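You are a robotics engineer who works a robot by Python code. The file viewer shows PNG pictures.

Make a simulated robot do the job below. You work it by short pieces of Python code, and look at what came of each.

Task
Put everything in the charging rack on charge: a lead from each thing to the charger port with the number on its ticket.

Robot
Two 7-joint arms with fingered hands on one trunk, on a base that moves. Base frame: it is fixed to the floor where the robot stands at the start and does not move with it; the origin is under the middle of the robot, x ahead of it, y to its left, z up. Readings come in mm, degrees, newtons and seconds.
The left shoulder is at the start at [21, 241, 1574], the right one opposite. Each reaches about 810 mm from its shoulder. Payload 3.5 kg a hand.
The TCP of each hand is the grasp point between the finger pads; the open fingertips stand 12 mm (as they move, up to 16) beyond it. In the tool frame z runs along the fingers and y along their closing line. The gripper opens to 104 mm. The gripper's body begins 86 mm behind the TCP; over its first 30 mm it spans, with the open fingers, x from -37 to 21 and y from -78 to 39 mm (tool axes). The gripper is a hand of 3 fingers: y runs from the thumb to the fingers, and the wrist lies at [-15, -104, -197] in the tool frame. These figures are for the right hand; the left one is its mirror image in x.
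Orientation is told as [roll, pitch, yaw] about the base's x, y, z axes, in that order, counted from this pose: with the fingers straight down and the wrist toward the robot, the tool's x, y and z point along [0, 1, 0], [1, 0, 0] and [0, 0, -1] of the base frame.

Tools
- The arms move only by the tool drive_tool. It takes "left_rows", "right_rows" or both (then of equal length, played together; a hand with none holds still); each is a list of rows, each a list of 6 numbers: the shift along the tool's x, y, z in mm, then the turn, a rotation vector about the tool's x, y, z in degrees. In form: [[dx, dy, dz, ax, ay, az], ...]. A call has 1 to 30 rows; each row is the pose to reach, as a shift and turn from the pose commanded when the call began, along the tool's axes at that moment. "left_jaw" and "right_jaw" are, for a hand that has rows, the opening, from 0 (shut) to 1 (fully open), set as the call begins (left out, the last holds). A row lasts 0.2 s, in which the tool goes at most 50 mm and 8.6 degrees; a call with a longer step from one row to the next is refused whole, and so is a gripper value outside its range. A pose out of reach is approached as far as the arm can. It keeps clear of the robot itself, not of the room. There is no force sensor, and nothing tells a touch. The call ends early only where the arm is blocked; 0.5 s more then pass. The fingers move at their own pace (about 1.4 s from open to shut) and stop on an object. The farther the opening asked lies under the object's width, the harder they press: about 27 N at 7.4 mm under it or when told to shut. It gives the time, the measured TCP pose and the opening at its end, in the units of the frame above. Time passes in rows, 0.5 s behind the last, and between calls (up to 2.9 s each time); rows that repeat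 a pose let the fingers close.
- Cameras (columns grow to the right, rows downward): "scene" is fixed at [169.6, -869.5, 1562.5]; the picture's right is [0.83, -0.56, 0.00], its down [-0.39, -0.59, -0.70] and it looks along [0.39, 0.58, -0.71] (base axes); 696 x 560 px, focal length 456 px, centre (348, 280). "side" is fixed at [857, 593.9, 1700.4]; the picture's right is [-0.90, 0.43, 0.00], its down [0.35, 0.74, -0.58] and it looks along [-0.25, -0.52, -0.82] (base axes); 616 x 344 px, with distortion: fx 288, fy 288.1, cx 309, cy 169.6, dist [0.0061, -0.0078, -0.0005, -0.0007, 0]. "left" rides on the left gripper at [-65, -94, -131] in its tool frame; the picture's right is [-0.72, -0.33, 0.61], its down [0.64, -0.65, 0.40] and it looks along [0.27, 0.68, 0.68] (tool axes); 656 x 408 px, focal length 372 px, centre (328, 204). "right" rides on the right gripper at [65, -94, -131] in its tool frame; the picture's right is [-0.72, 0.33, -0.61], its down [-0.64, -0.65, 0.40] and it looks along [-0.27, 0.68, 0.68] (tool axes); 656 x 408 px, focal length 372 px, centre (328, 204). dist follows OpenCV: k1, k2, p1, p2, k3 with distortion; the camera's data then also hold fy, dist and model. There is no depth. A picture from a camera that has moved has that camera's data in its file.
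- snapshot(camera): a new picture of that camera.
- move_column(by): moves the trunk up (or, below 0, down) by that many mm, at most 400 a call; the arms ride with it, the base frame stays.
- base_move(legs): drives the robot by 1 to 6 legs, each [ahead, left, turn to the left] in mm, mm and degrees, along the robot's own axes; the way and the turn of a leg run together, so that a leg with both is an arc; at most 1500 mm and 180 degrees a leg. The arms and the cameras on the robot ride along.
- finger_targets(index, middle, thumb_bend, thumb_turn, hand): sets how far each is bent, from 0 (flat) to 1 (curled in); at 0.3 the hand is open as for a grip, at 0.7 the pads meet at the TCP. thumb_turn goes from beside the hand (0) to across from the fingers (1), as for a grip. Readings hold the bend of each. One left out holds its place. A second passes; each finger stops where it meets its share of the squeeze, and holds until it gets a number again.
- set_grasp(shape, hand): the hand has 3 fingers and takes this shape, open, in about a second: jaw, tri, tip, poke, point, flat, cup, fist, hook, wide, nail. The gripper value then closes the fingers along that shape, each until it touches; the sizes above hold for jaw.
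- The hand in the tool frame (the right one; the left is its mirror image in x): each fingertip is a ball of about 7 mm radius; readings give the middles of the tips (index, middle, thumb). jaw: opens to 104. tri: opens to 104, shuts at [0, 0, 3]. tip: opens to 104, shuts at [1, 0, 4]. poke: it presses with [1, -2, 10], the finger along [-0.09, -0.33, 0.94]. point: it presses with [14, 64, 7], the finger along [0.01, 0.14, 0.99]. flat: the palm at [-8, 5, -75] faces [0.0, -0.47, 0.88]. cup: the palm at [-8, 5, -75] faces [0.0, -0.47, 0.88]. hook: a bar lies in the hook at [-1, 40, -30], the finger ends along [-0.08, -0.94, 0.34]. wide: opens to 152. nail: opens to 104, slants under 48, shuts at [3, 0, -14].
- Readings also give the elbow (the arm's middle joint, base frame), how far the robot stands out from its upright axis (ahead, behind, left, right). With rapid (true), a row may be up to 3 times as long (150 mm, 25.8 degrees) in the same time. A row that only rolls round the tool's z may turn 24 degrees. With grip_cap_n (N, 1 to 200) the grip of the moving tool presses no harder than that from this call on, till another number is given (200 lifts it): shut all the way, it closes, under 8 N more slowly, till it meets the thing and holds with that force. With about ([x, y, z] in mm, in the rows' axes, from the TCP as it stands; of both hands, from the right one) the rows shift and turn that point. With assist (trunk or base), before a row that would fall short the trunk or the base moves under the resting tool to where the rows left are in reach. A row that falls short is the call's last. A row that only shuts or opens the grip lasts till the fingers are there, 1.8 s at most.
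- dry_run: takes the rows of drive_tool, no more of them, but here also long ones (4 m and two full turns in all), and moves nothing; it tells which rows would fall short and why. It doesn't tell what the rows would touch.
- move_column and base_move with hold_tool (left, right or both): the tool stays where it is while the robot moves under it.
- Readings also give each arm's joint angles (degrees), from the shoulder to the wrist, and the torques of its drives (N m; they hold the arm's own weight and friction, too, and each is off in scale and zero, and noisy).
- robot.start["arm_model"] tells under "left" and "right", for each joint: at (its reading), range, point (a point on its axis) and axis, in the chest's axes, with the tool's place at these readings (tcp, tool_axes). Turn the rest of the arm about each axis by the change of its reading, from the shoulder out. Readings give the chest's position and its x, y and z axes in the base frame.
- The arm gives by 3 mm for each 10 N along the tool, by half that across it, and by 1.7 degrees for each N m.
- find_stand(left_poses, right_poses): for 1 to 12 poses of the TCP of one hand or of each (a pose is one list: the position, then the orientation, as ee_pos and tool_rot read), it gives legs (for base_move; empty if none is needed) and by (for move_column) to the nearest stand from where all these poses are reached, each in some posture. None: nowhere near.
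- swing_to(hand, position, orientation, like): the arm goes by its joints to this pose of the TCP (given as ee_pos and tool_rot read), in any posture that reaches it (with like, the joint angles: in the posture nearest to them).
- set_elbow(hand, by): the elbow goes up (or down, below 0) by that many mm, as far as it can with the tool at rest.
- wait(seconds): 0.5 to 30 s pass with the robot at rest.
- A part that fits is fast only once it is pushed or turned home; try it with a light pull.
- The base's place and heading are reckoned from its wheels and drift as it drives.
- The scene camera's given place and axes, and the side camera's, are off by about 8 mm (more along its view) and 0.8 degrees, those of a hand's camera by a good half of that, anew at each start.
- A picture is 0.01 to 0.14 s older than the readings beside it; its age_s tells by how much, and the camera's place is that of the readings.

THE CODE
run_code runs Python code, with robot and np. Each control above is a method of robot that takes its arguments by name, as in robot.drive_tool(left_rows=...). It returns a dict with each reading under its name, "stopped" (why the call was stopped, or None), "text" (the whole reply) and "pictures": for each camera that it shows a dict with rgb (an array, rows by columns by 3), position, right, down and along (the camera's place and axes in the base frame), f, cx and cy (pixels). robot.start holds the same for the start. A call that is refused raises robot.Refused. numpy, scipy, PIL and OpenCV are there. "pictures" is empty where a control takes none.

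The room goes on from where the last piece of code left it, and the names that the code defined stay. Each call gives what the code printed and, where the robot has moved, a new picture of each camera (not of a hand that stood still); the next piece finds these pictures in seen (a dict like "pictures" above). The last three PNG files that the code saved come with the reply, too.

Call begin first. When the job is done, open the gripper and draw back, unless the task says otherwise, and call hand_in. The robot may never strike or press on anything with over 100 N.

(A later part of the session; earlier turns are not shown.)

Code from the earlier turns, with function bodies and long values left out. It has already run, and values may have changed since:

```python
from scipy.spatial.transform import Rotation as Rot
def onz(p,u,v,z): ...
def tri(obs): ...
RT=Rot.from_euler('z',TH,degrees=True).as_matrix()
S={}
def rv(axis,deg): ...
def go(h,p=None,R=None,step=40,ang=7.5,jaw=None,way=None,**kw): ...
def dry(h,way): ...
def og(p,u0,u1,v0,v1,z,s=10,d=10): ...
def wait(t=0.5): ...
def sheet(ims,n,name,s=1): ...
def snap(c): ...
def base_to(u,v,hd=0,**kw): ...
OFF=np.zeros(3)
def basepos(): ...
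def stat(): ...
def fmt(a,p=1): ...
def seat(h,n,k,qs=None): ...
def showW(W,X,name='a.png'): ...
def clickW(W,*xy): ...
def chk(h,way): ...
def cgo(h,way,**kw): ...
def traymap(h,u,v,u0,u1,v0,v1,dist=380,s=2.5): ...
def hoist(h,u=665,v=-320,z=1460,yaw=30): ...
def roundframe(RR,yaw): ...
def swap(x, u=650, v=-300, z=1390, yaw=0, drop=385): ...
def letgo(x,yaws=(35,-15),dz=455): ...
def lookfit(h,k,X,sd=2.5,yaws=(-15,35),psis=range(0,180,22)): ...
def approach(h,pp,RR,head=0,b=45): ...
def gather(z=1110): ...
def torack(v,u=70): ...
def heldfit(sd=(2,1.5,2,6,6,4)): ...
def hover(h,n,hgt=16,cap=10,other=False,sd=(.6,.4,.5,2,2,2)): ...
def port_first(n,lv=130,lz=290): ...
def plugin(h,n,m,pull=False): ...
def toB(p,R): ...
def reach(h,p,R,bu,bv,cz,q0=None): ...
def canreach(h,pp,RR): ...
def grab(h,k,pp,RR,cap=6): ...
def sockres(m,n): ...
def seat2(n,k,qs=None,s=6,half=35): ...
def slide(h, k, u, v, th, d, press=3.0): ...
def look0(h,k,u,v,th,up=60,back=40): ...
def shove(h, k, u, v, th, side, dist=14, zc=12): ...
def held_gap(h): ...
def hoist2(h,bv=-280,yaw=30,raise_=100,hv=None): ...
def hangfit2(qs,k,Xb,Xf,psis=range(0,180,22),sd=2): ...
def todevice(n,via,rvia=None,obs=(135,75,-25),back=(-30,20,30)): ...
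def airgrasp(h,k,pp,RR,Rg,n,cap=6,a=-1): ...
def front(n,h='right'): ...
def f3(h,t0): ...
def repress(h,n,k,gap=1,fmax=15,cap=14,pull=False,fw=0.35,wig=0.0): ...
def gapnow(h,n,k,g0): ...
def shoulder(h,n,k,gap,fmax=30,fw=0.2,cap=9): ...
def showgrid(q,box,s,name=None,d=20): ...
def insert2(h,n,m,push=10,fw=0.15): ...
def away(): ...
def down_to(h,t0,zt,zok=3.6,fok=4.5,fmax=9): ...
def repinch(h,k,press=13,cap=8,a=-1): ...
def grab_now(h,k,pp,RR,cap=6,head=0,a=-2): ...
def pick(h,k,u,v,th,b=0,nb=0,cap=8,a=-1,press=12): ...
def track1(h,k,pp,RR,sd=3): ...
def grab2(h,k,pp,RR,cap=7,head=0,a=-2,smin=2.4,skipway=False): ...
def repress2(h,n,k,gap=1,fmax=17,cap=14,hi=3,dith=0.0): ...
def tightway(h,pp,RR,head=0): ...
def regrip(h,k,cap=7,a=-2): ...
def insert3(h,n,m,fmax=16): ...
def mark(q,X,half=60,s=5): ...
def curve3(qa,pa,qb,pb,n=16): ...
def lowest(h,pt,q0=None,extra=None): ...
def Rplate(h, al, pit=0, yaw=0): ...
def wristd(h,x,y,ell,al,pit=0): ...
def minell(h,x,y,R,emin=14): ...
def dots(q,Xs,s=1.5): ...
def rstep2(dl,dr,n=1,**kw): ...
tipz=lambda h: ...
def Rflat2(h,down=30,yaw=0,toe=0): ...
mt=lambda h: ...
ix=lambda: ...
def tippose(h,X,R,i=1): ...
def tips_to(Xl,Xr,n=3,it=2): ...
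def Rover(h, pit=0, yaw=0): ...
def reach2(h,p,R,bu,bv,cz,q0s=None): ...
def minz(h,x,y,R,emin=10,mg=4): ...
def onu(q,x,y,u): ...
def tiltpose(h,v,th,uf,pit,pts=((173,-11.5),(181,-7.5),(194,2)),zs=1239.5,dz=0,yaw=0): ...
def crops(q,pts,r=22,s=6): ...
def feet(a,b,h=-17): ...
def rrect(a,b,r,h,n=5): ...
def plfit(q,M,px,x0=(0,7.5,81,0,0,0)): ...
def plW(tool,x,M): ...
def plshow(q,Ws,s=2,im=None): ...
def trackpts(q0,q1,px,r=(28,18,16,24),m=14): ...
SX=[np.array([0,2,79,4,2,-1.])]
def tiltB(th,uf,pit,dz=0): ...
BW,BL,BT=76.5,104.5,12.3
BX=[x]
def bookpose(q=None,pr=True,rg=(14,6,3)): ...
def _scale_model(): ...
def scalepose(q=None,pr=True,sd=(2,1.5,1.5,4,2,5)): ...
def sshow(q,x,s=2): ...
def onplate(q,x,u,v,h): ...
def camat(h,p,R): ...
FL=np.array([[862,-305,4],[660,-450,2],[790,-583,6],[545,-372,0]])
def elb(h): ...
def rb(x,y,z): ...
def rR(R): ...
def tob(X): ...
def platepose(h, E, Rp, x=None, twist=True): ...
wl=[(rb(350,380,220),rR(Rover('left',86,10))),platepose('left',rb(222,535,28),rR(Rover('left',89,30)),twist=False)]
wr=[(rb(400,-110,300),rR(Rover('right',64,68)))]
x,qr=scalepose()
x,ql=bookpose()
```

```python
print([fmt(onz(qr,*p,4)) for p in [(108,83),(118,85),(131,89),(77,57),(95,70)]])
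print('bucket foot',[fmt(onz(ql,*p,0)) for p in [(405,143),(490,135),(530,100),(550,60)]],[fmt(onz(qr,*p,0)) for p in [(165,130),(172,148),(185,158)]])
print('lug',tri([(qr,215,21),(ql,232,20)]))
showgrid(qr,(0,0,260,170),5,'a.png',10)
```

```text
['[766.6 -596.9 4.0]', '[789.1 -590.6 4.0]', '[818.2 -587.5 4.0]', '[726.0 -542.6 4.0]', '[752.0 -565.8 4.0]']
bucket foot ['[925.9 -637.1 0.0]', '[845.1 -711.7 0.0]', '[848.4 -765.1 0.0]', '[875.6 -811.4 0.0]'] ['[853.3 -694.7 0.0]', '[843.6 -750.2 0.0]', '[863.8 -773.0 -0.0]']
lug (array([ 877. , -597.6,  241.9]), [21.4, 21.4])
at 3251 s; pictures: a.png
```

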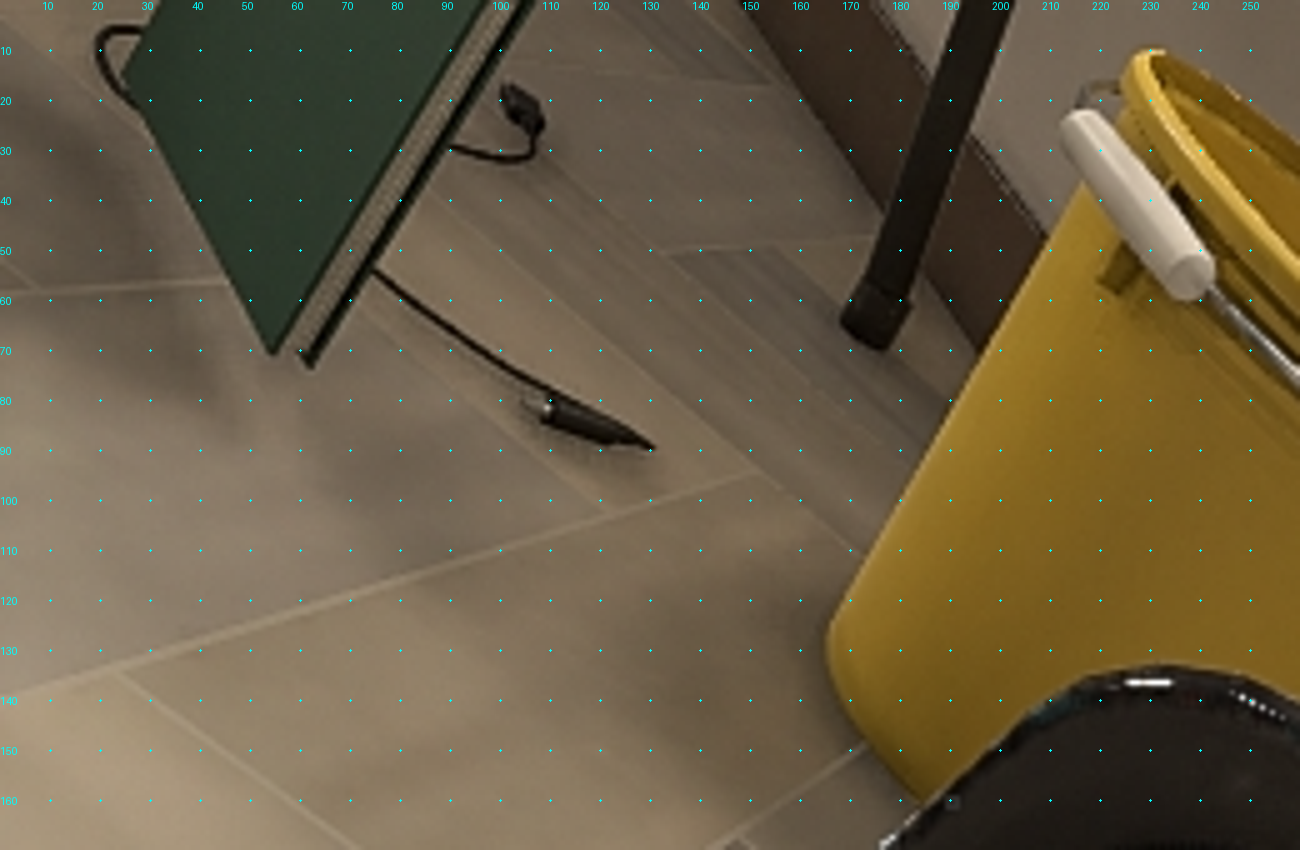

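```python
def bshift(du,dv,**kw):
    b,h0=basepos();return base_to(b[0]+du,b[1]+dv,h0,**kw)
bshift(130,42);print(elb('left'));wait(.5)
x,ql=bookpose();qr=snap('right');showgrid(qr,(0,0,300,200),4,'a.png',20)
```

```text
[ 669.9 -571.1  679.8]
3252.6 book [-0.5 0.3 82.1 3.3 0.2 -1.6] 0.2 98 edge [783 -474 27] [787 -613 31] slope 88.5 op 4.5
at 3253 s; pictures: scene, right, left, side, a.png
```

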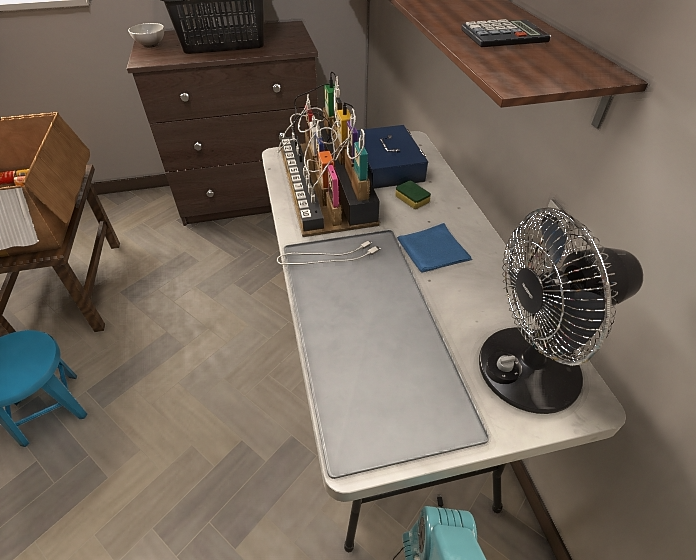

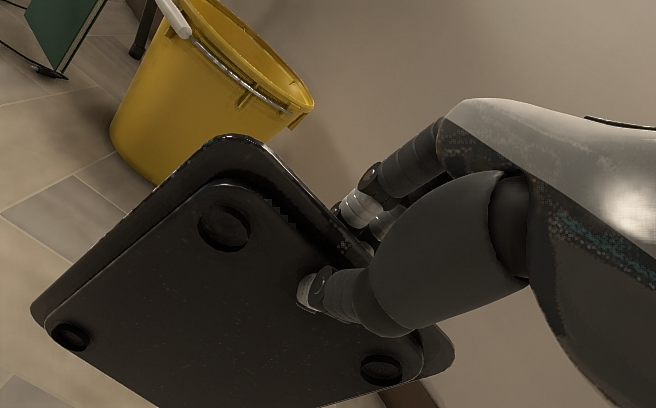

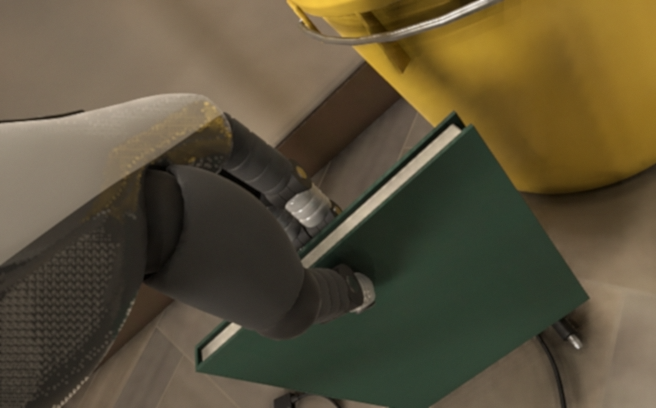

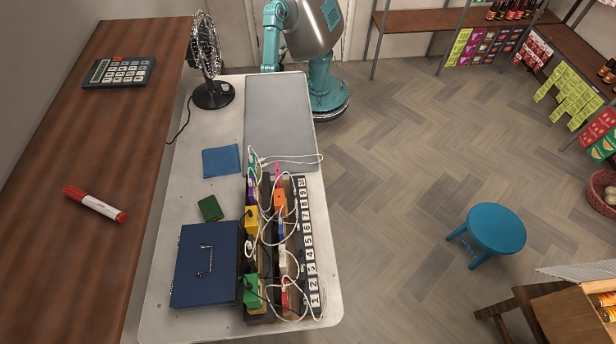

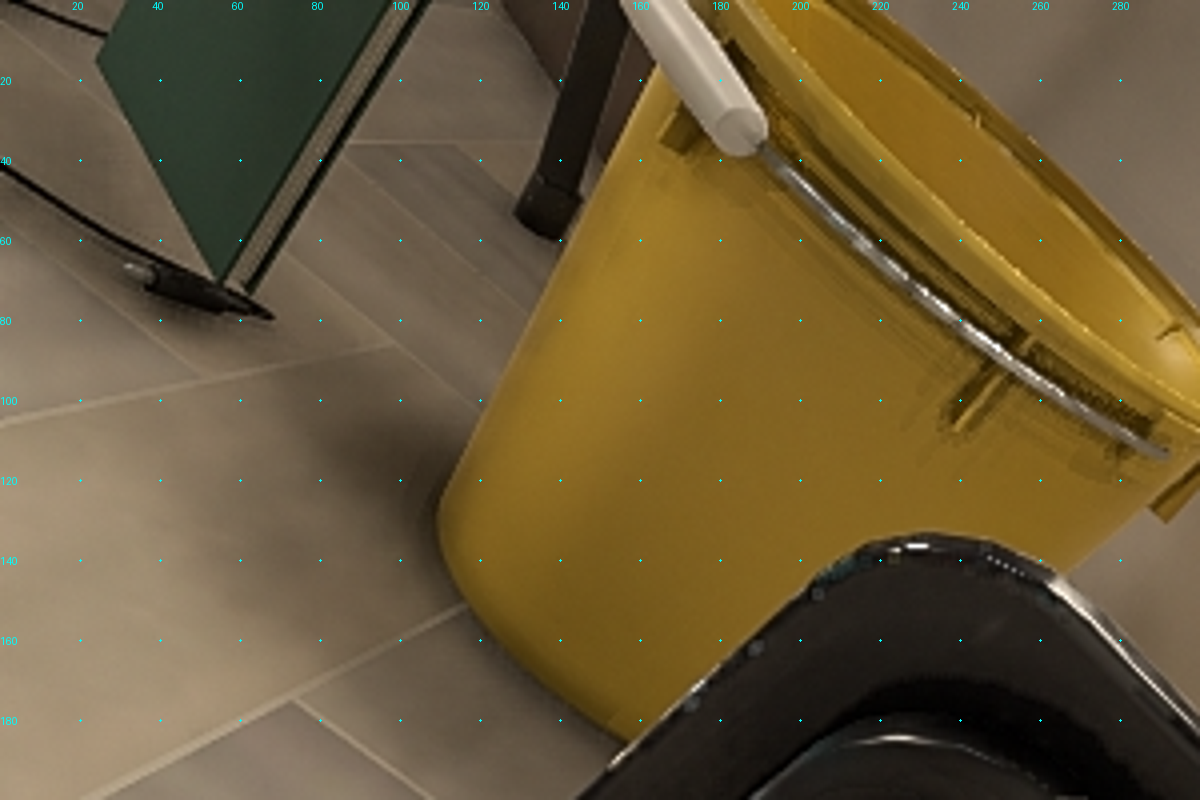

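```python
print(onz(ql,578,345,6),onz(ql,563,326,6),onz(qr,34,67,6),onz(qr,68,79,3),tri([(ql,578,345),(qr,32,66)]))
bshift(42,5);print(elb('left'));wait(.5)
x,ql=bookpose();qr=snap('right');showgrid(ql,(380,0,656,408),2.5,'a.png',20)
```

```text
[ 760.5 -594.5    6. ] [ 776.  -595.3    6. ] [ 763.  -591.1    6. ] [ 815.7 -587.     3. ] (array([ 759.3, -594.3,    8.5]), [0.6, 0.6])
[ 710.2 -564.5  680. ]
3254.2 book [-0.6 0.3 82.4 3.5 0.4 -1.8] 0.02 98 edge [827 -469 28] [832 -609 31] slope 88.6 op 4.5
at 3254 s; pictures: scene, right, left, side, a.png
```

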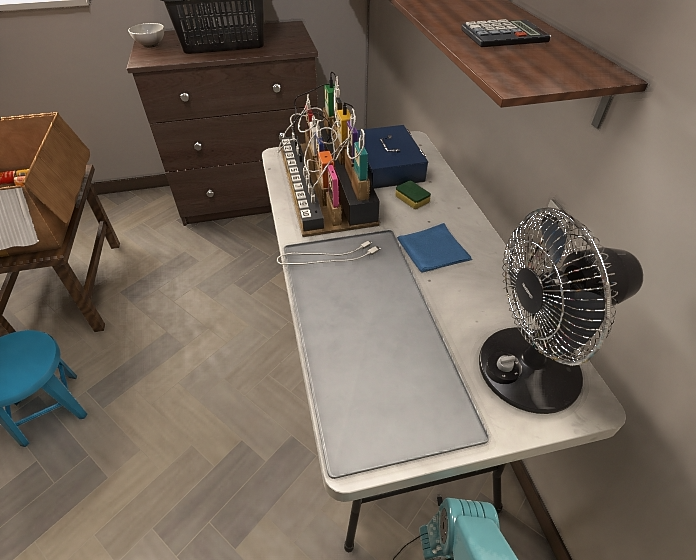

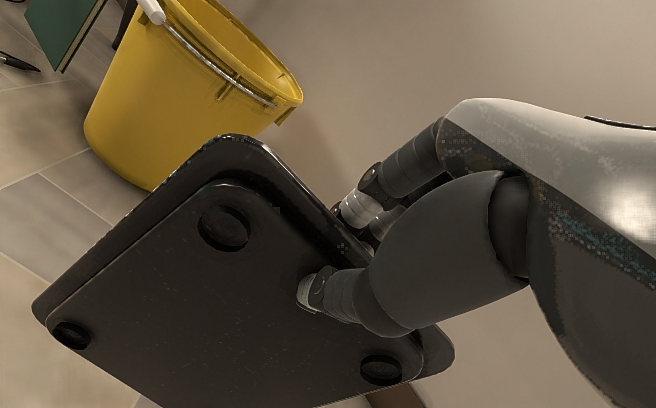

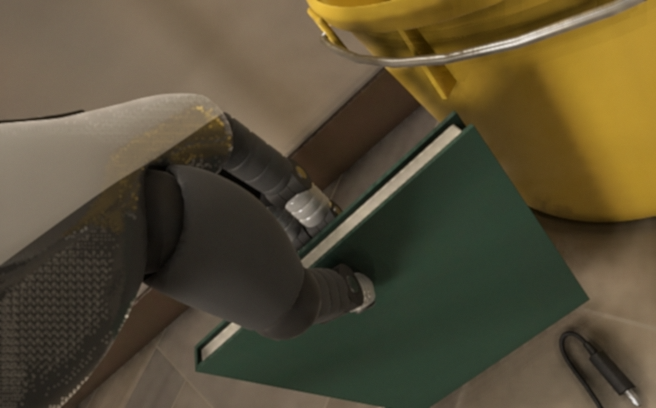

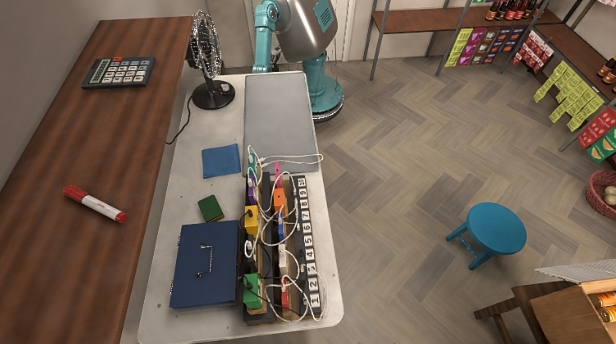

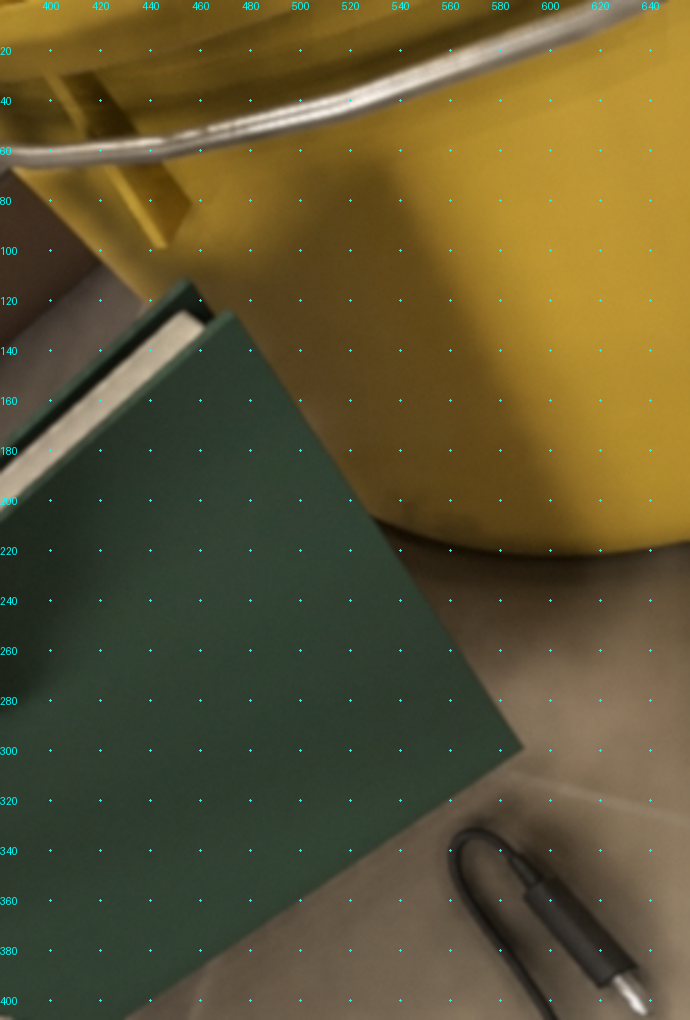

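```python
P,R=platepose('left',[833,-541,3.5],Rover('left',89,0),twist=False);chk('left',[(P,R)]);go('left',P,R,step=6,ang=2);wait(.5);print(elb('left'))
x,ql=bookpose();o=[showgrid(ql,(400,200,656,408),2.5,None,20)]
bshift(-60,-8);wait(.5);x,ql=bookpose();o.append(showgrid(ql,(400,200,656,408),2.5,None,20));sheet(o,2,'a.png')
```

```text
[ 695.9 -609.2  646.7]
3256.3 book [0.0 0.4 82.1 3.3 0.7 -2.2] 0.02 97 edge [830 -470 4] [835 -610 4] slope 88.8 op 4.4
3258.5 book [0.4 0.5 82.1 3.0 0.9 -4.3] 0.06 92 edge [768 -478 3] [778 -617 2] slope 88.7 op 4.4
at 3259 s; pictures: scene, right, left, side, a.png
```

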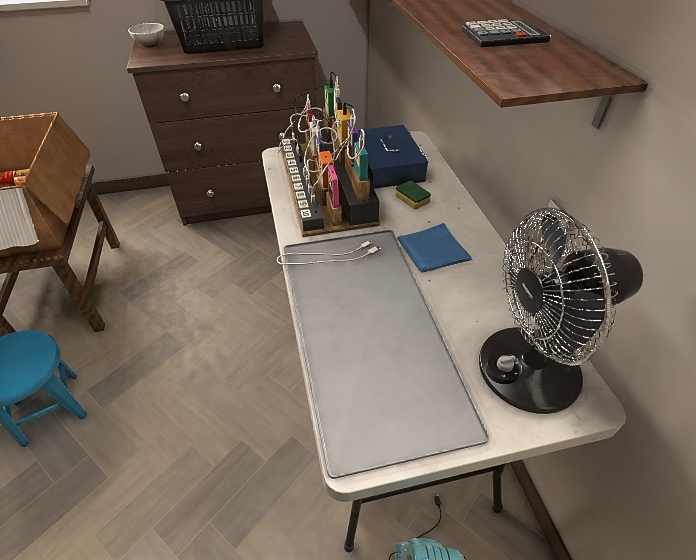

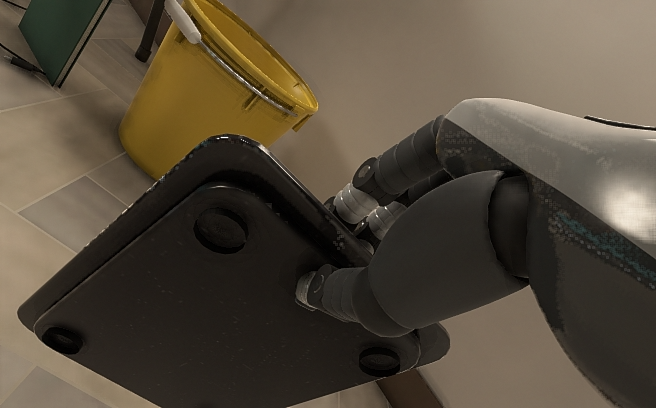

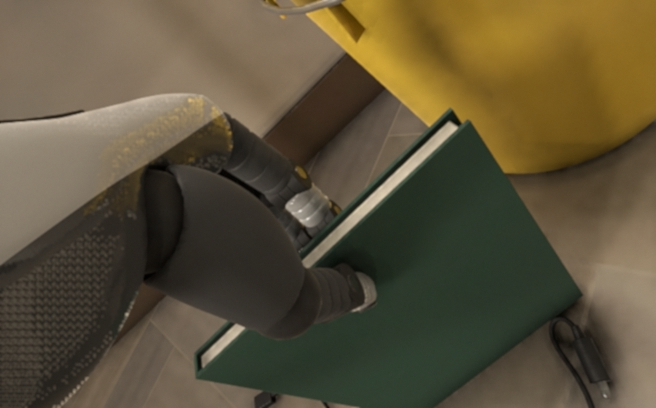

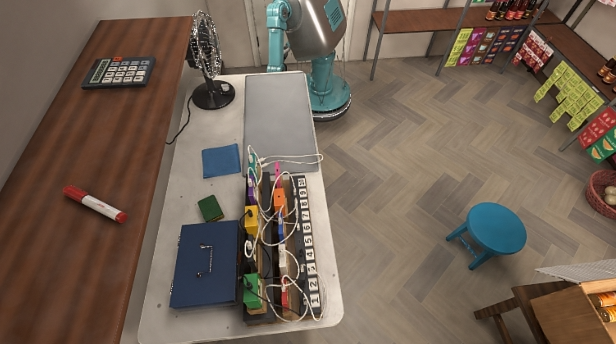

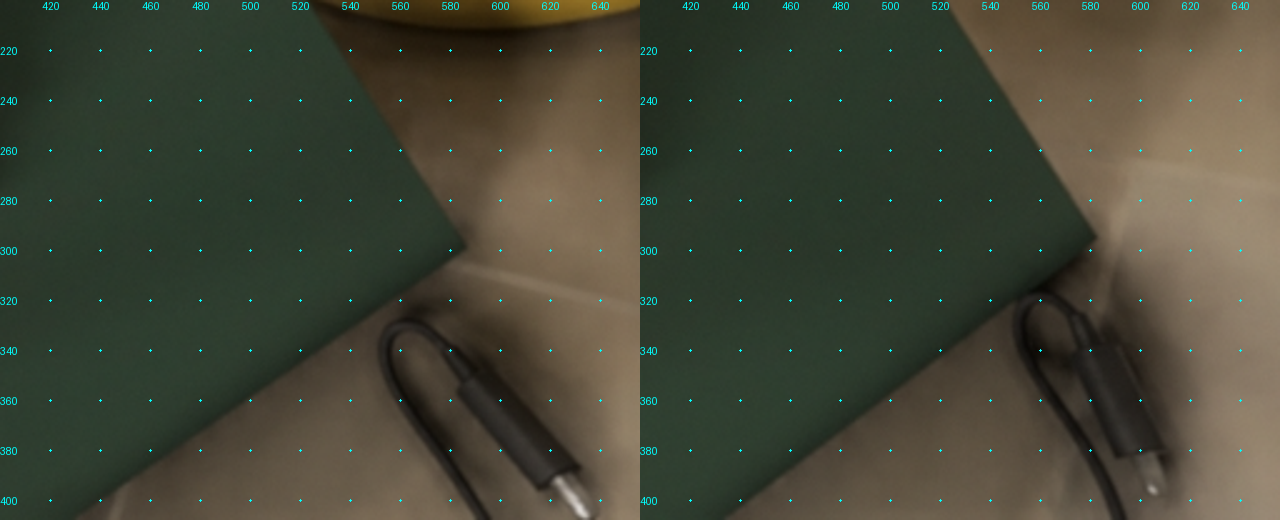

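```python
bshift(-60,-10);wait(.5);x,ql=bookpose();o=[showgrid(ql,(400,200,656,408),2.5,None,20)]
bshift(-55,-10);wait(.5);x,ql=bookpose();o.append(showgrid(ql,(400,200,656,408),2.5,None,20));sheet(o,2,'a.png');stat()
x,qr=scalepose();showgrid(qr,(0,0,300,200),4,'b.png',20)
```

```text
3260.3 book [0.7 1.2 82.1 2.7 0.9 -4.6] 0.02 93 edge [709 -487 5] [720 -626 5] slope 88.3 op 4.8
3262.1 book [0.9 2.1 82.3 2.1 1.0 -3.8] 0.04 96 edge [659 -497 3] [668 -637 3] slope 87.6 op 4.9
base [ 204.9 -913.3] -30.2 chest [ 348.6 -997.5  905.3] t 3262.1
left [ 650.4 -567.4  189.4] rpy [-1. -4. -0.] open 4.9 q [ 15  37 -75  27  94  43  19] elb [ 519. -636.  647.]
right [  492.6 -1209.7   300.1] rpy [  0. -26.  38.] open 7.3 q [  14   20  -20   75  101  -45 -114] elb [  157. -1272.   614.]
3262.1 scale [1.1 -14.0 89.7 12.5 5.5 3.2] piv [-6.7 -4.1 9.3] 20.2 edge [489 -1117 115] [564 -1217 101] slope 74.9 op 7.3
at 3262 s; pictures: scene, right, left, side, a.png, b.png
```

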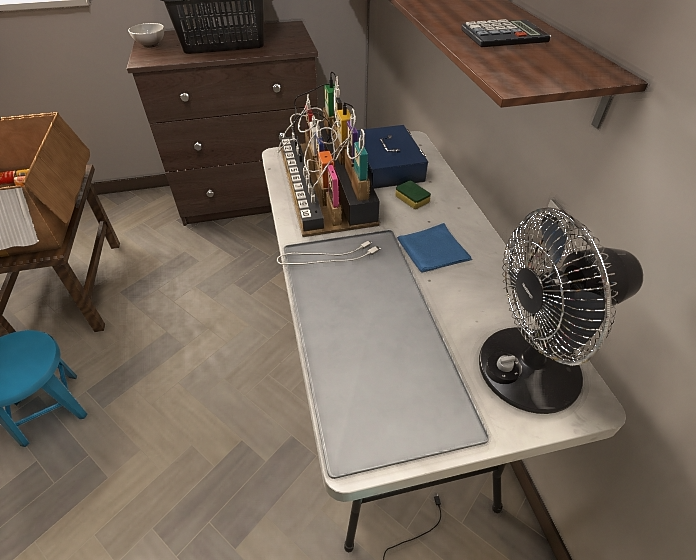

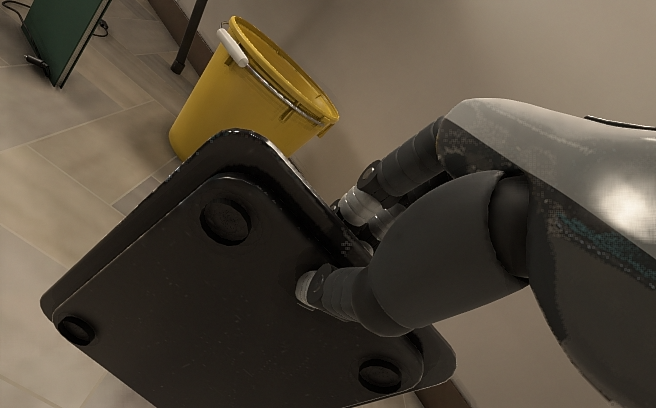

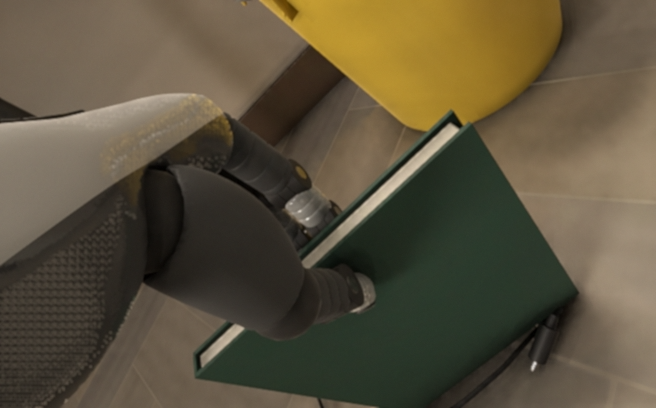

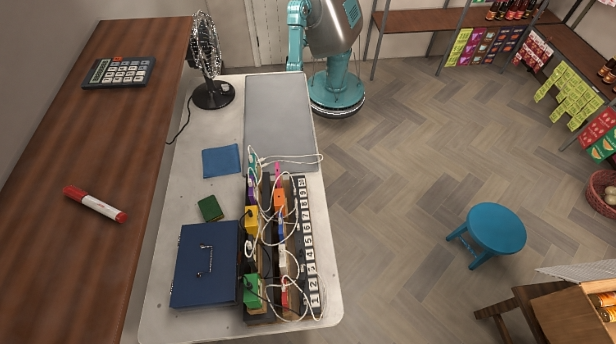

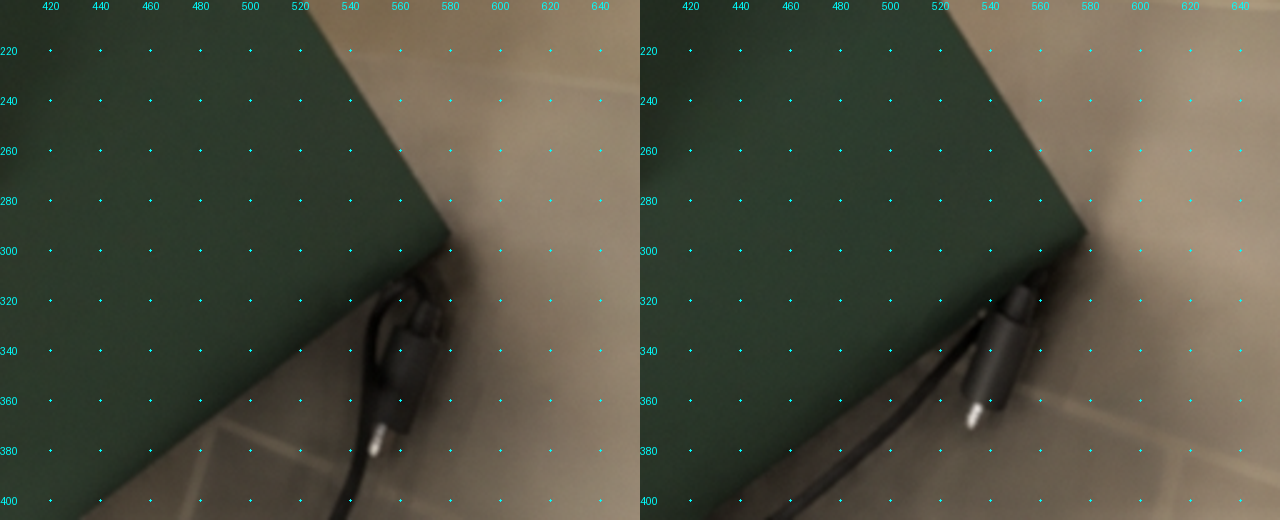

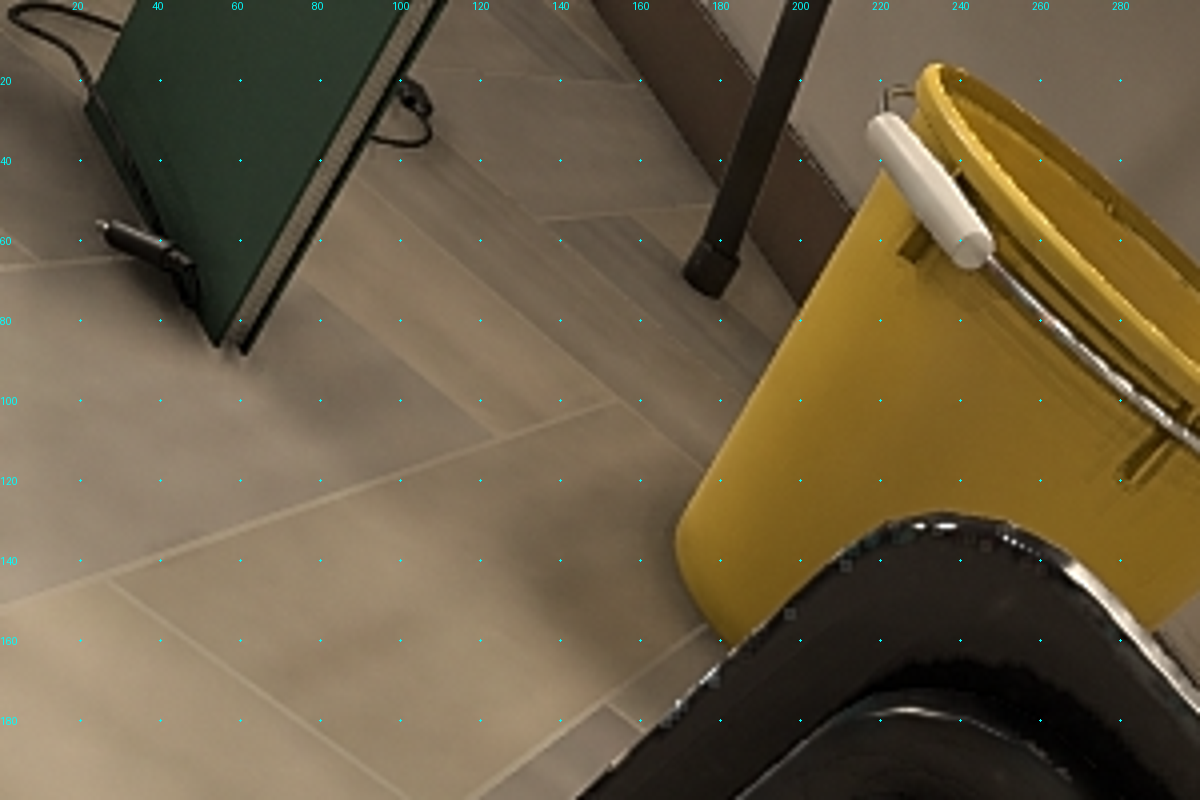

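```python
print(tri([(ql,532.5,368),(qr,24.5,55.5)]),tri([(ql,549,326),(qr,41,64)]))
print([fmt(onz(qr,*p,2),0) for p in [(47,76),(30,35),(22,20),(15,11),(3,5),(12,1),(29,7),(94,35),(105,35),(103,24)]])
sc=snap('scene');print([fmt(onz(sc,*p,2),0) for p in [(437,499),(440,518),(420,535),(398,543),(385,552)]])
```

```text
(array([ 628.7, -586.7,    5. ]), [1.4, 1.4]) (array([ 641.4, -613.9,   15.8]), [1.9, 1.9])
['[652 -621 2]', '[655 -506 2]', '[652 -463 2]', '[647 -440 2]', '[630 -437 2]', '[650 -405 2]', '[678 -398 2]', '[803 -388 2]', '[837 -361 2]', '[851 -305 2]']
['[869 -300 2]', '[857 -356 2]', '[779 -388 2]', '[706 -393 2]', '[660 -408 2]']
at 3262 s; pictures: none, as the robot has not moved
```

```python
x,ql=bookpose()
def BP(u,v,yaw,z=3.0,slope=89): return platepose('left',[u,v,z],Rover('left',slope,yaw),twist=False)
w=[BP(674,-568,0),BP(674,-600,0),BP(672,-596,22),BP(662,-590,45)]
chk('left',w+[BP(520,-730,45)]);go('left',way=w,step=10,ang=4);wait(.5);print(elb('left'));x,ql=bookpose();o=[showgrid(ql,(336,168,656,408),2,None,20)]
go('left',way=[BP(600,-660,45)],step=10);wait(.5);print(elb('left'));x,ql=bookpose();o.append(showgrid(ql,(336,168,656,408),2,None,20));sheet(o,2,'a.png')
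```

```text
3262.1 book [0.9 2.1 82.3 2.1 1.0 -3.7] 0.02 97 edge [659 -497 3] [668 -637 3] slope 87.6 op 4.9
[ 518.7 -621.   651.5]
3267.4 book [2.2 3.1 83.1 1.9 1.5 -2.8] 0.14 96 edge [610 -540 3] [714 -634 2] slope 88.8 op 4.9
[ 492.  -634.8  643.2]
3270.4 book [1.6 3.9 83.3 1.3 1.3 -3.6] 0.12 98 edge [549 -615 4] [653 -708 4] slope 88.7 op 4.8
at 3270 s; pictures: scene, left, side, a.png
```

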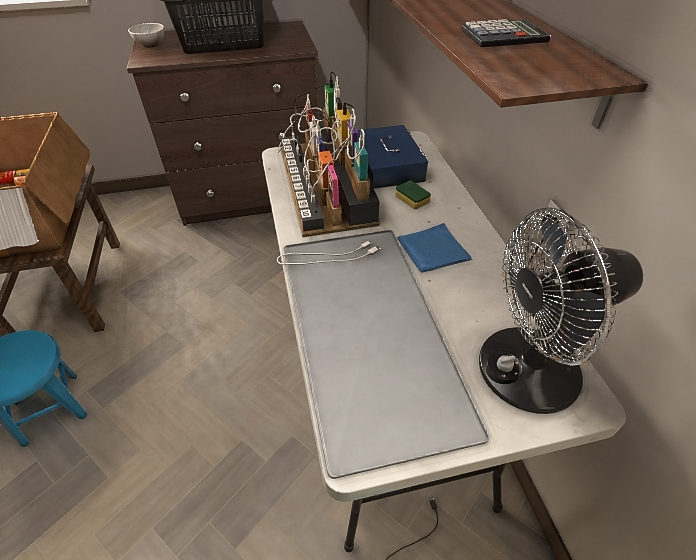

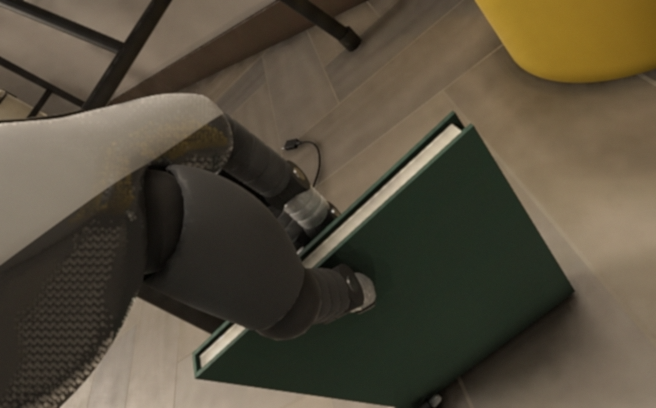

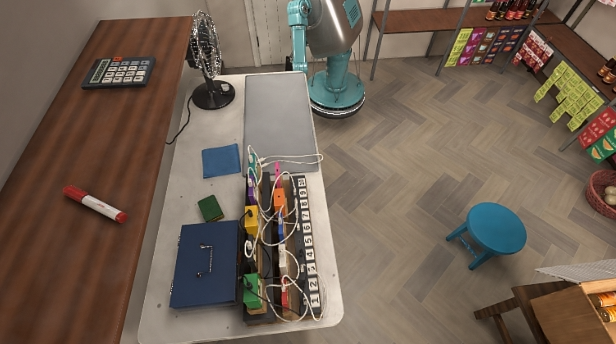

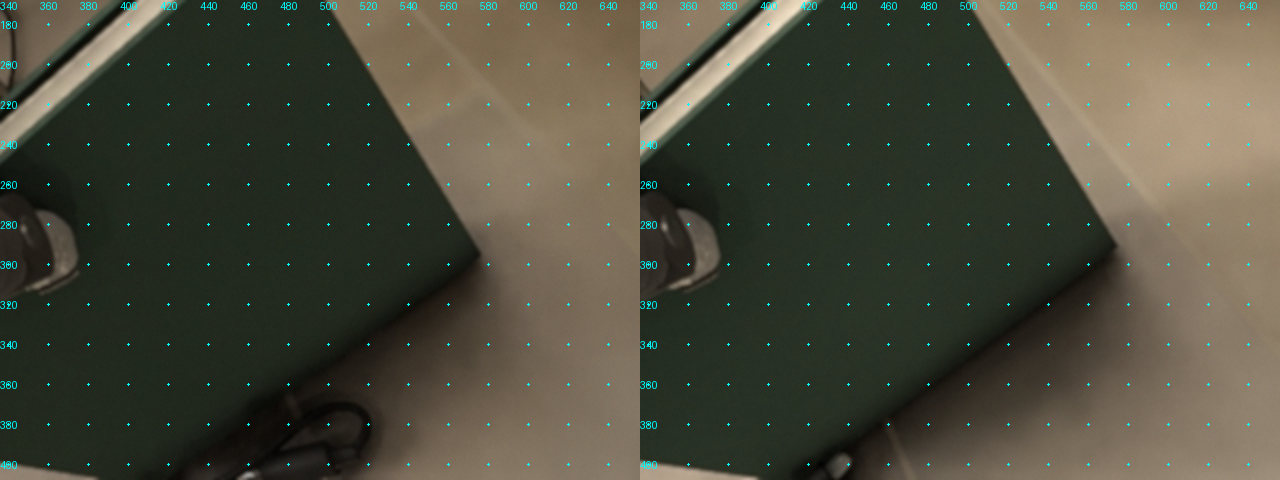

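```python
wr=[(rb(400,-90,290),rR(Rover('right',66,85)))];chk('right',wr);go('right',way=wr,step=15,ang=5);wait(.5)
x,qr=scalepose();showgrid(qr,(0,0,300,200),4,'a.png',20);print(onz(ql,436,400,6))
```

```text
3272.2 scale [1.8 -12.1 89.6 11.8 6.4 0.8] piv [-7.3 -3.0 9.2] 21.1 edge [470 -1110 103] [573 -1180 90] slope 76.4 op 7.3
[ 548.2 -638.5    6. ]
at 3272 s; pictures: scene, right, side, a.png
```

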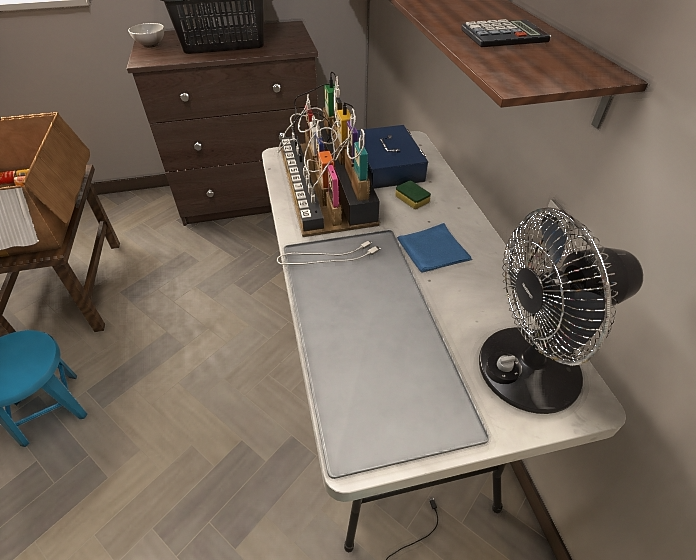

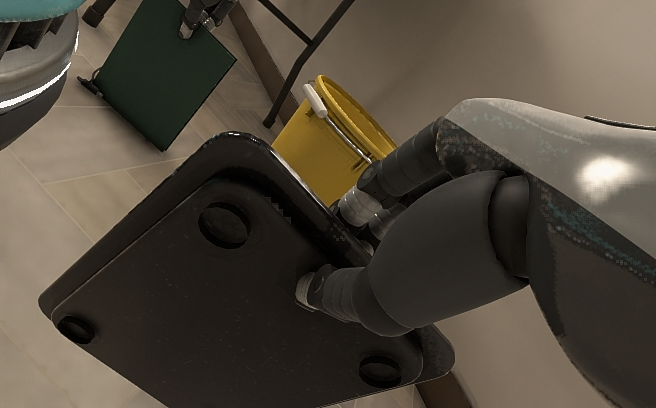

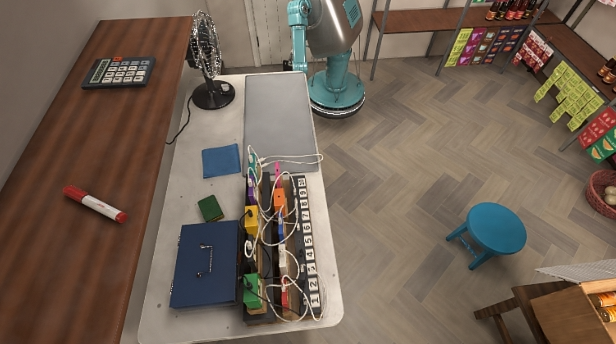

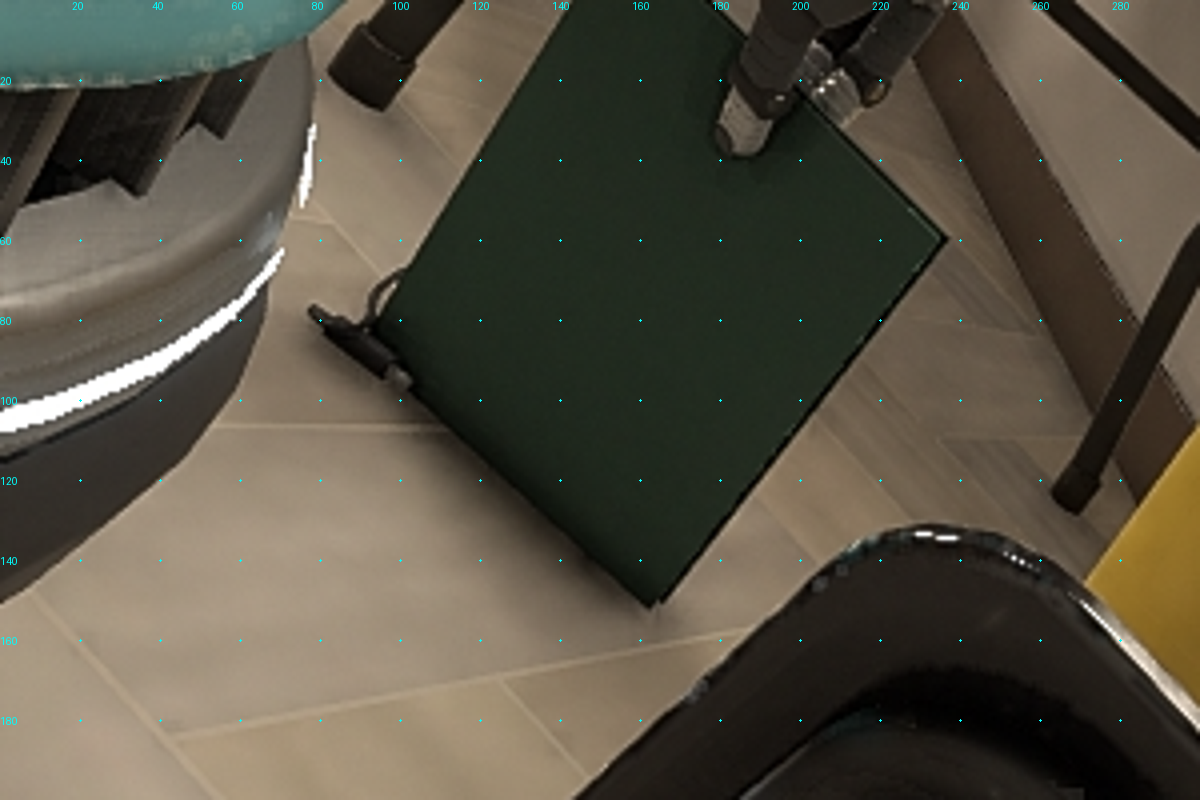

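```python
w=[BP(606,-654,45,4),BP(612,-648,45,25),BP(640,-590,55,25)]
chk('left',w);go('left',way=w,step=10,ang=4);wait(.5);print(elb('left'));x,ql=bookpose();qr=snap('right')
sheet([og(qr,440,700,-720,-400,3,2.5,20),og(ql,440,700,-720,-400,3,2.5,20)],2,'a.png')
```

```text
[ 511.9 -600.2  672. ]
3276.0 book [1.3 3.7 83.4 1.5 1.2 -2.8] 0.06 103 edge [581 -552 25] [699 -627 25] slope 89.3 op 4.9
at 3276 s; pictures: scene, left, side, a.png
```

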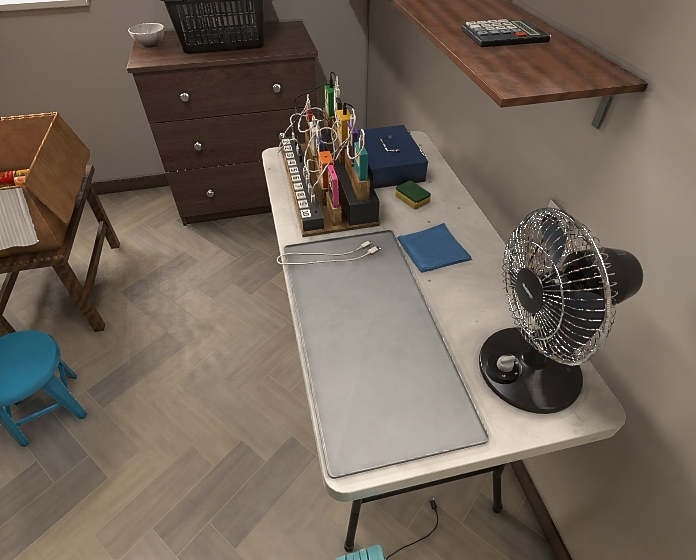

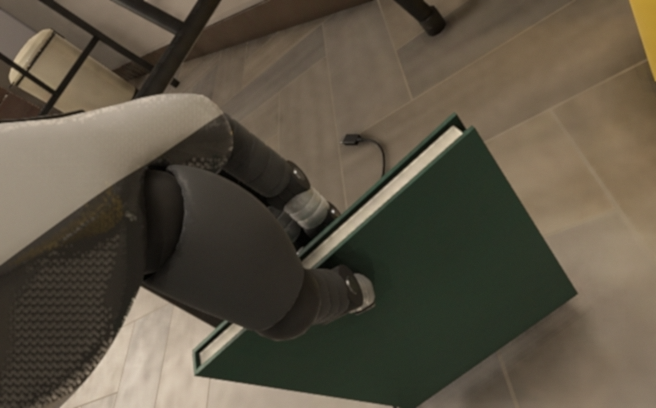

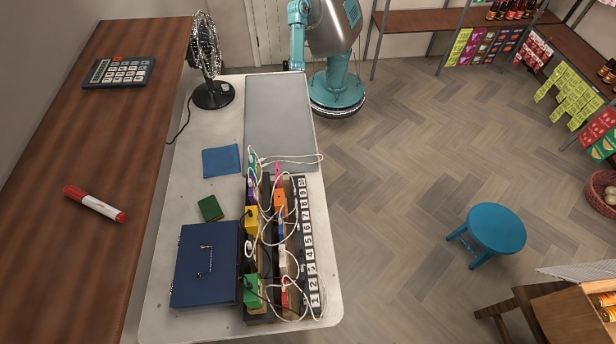

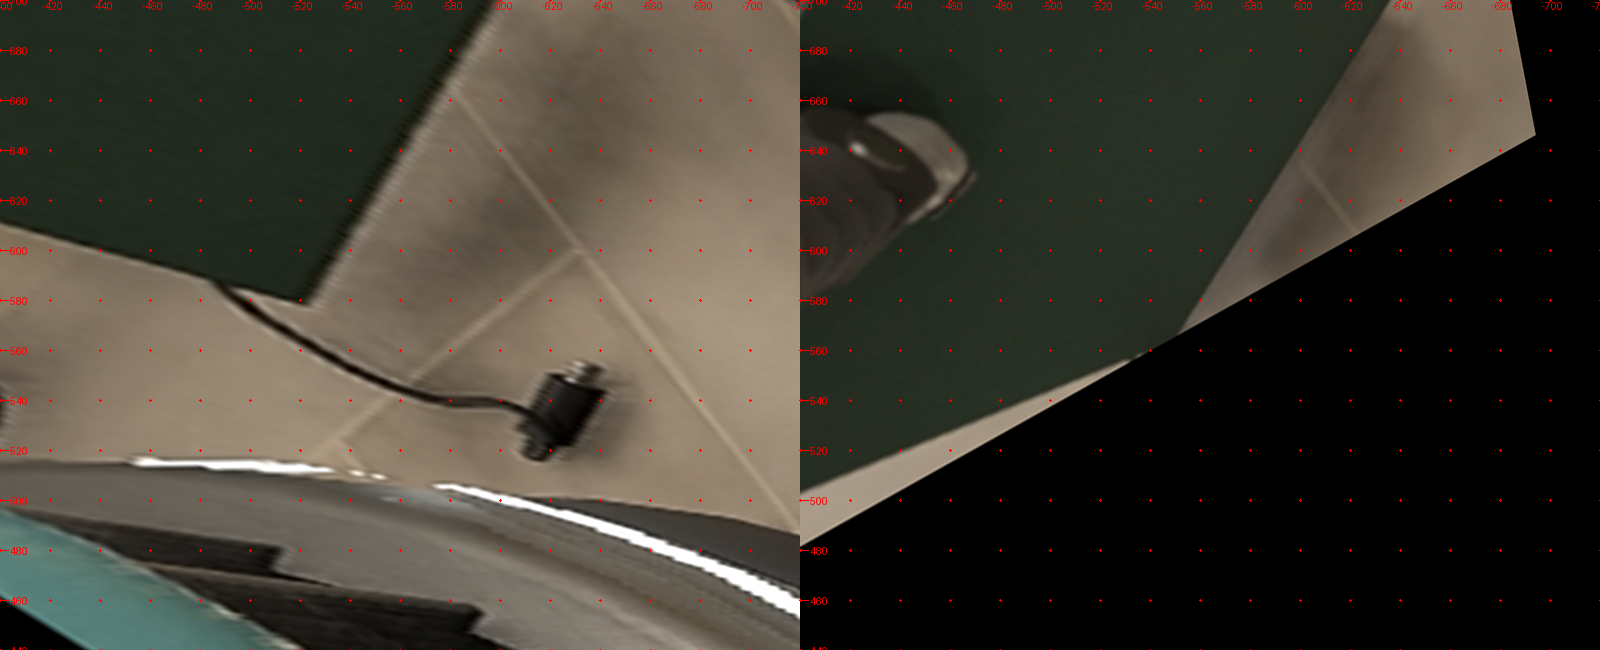

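```python
w=[BP(600,-590,65,25),BP(545,-588,75,25),BP(545,-588,75,4.5)];w2=[BP(527,-656,75,4.5),BP(508,-726,75,4.5)]
chk('left',w+w2);go('left',way=w,step=10,ang=4);wait(.5);print(elb('left'));x,ql=bookpose();o=[showgrid(ql,(336,168,656,408),2,None,20)]
go('left',way=[BP(527,-656,75,4.5)],step=8);wait(.5);print(elb('left'));x,ql=bookpose();o.append(showgrid(ql,(336,168,656,408),2,None,20));sheet(o,2,'a.png')
qr=snap('right');showgrid(qr,(0,0,300,200),4,'b.png',20)
```

```text
[ 417.2 -641.   647.2]
3279.5 book [1.0 3.2 83.3 2.1 1.0 -0.9] 0.08 103 edge [478 -573 6] [614 -607 7] slope 89.3 op 4.8
[ 403.7 -674.9  633. ]
3282.3 book [7.1 13.6 70.7 -8.6 2.0 -3.4] 0.35 37 edge [456 -613 18] [594 -640 16] slope 78.2 op 4.6
at 3282 s; pictures: scene, left, side, a.png, b.png
```

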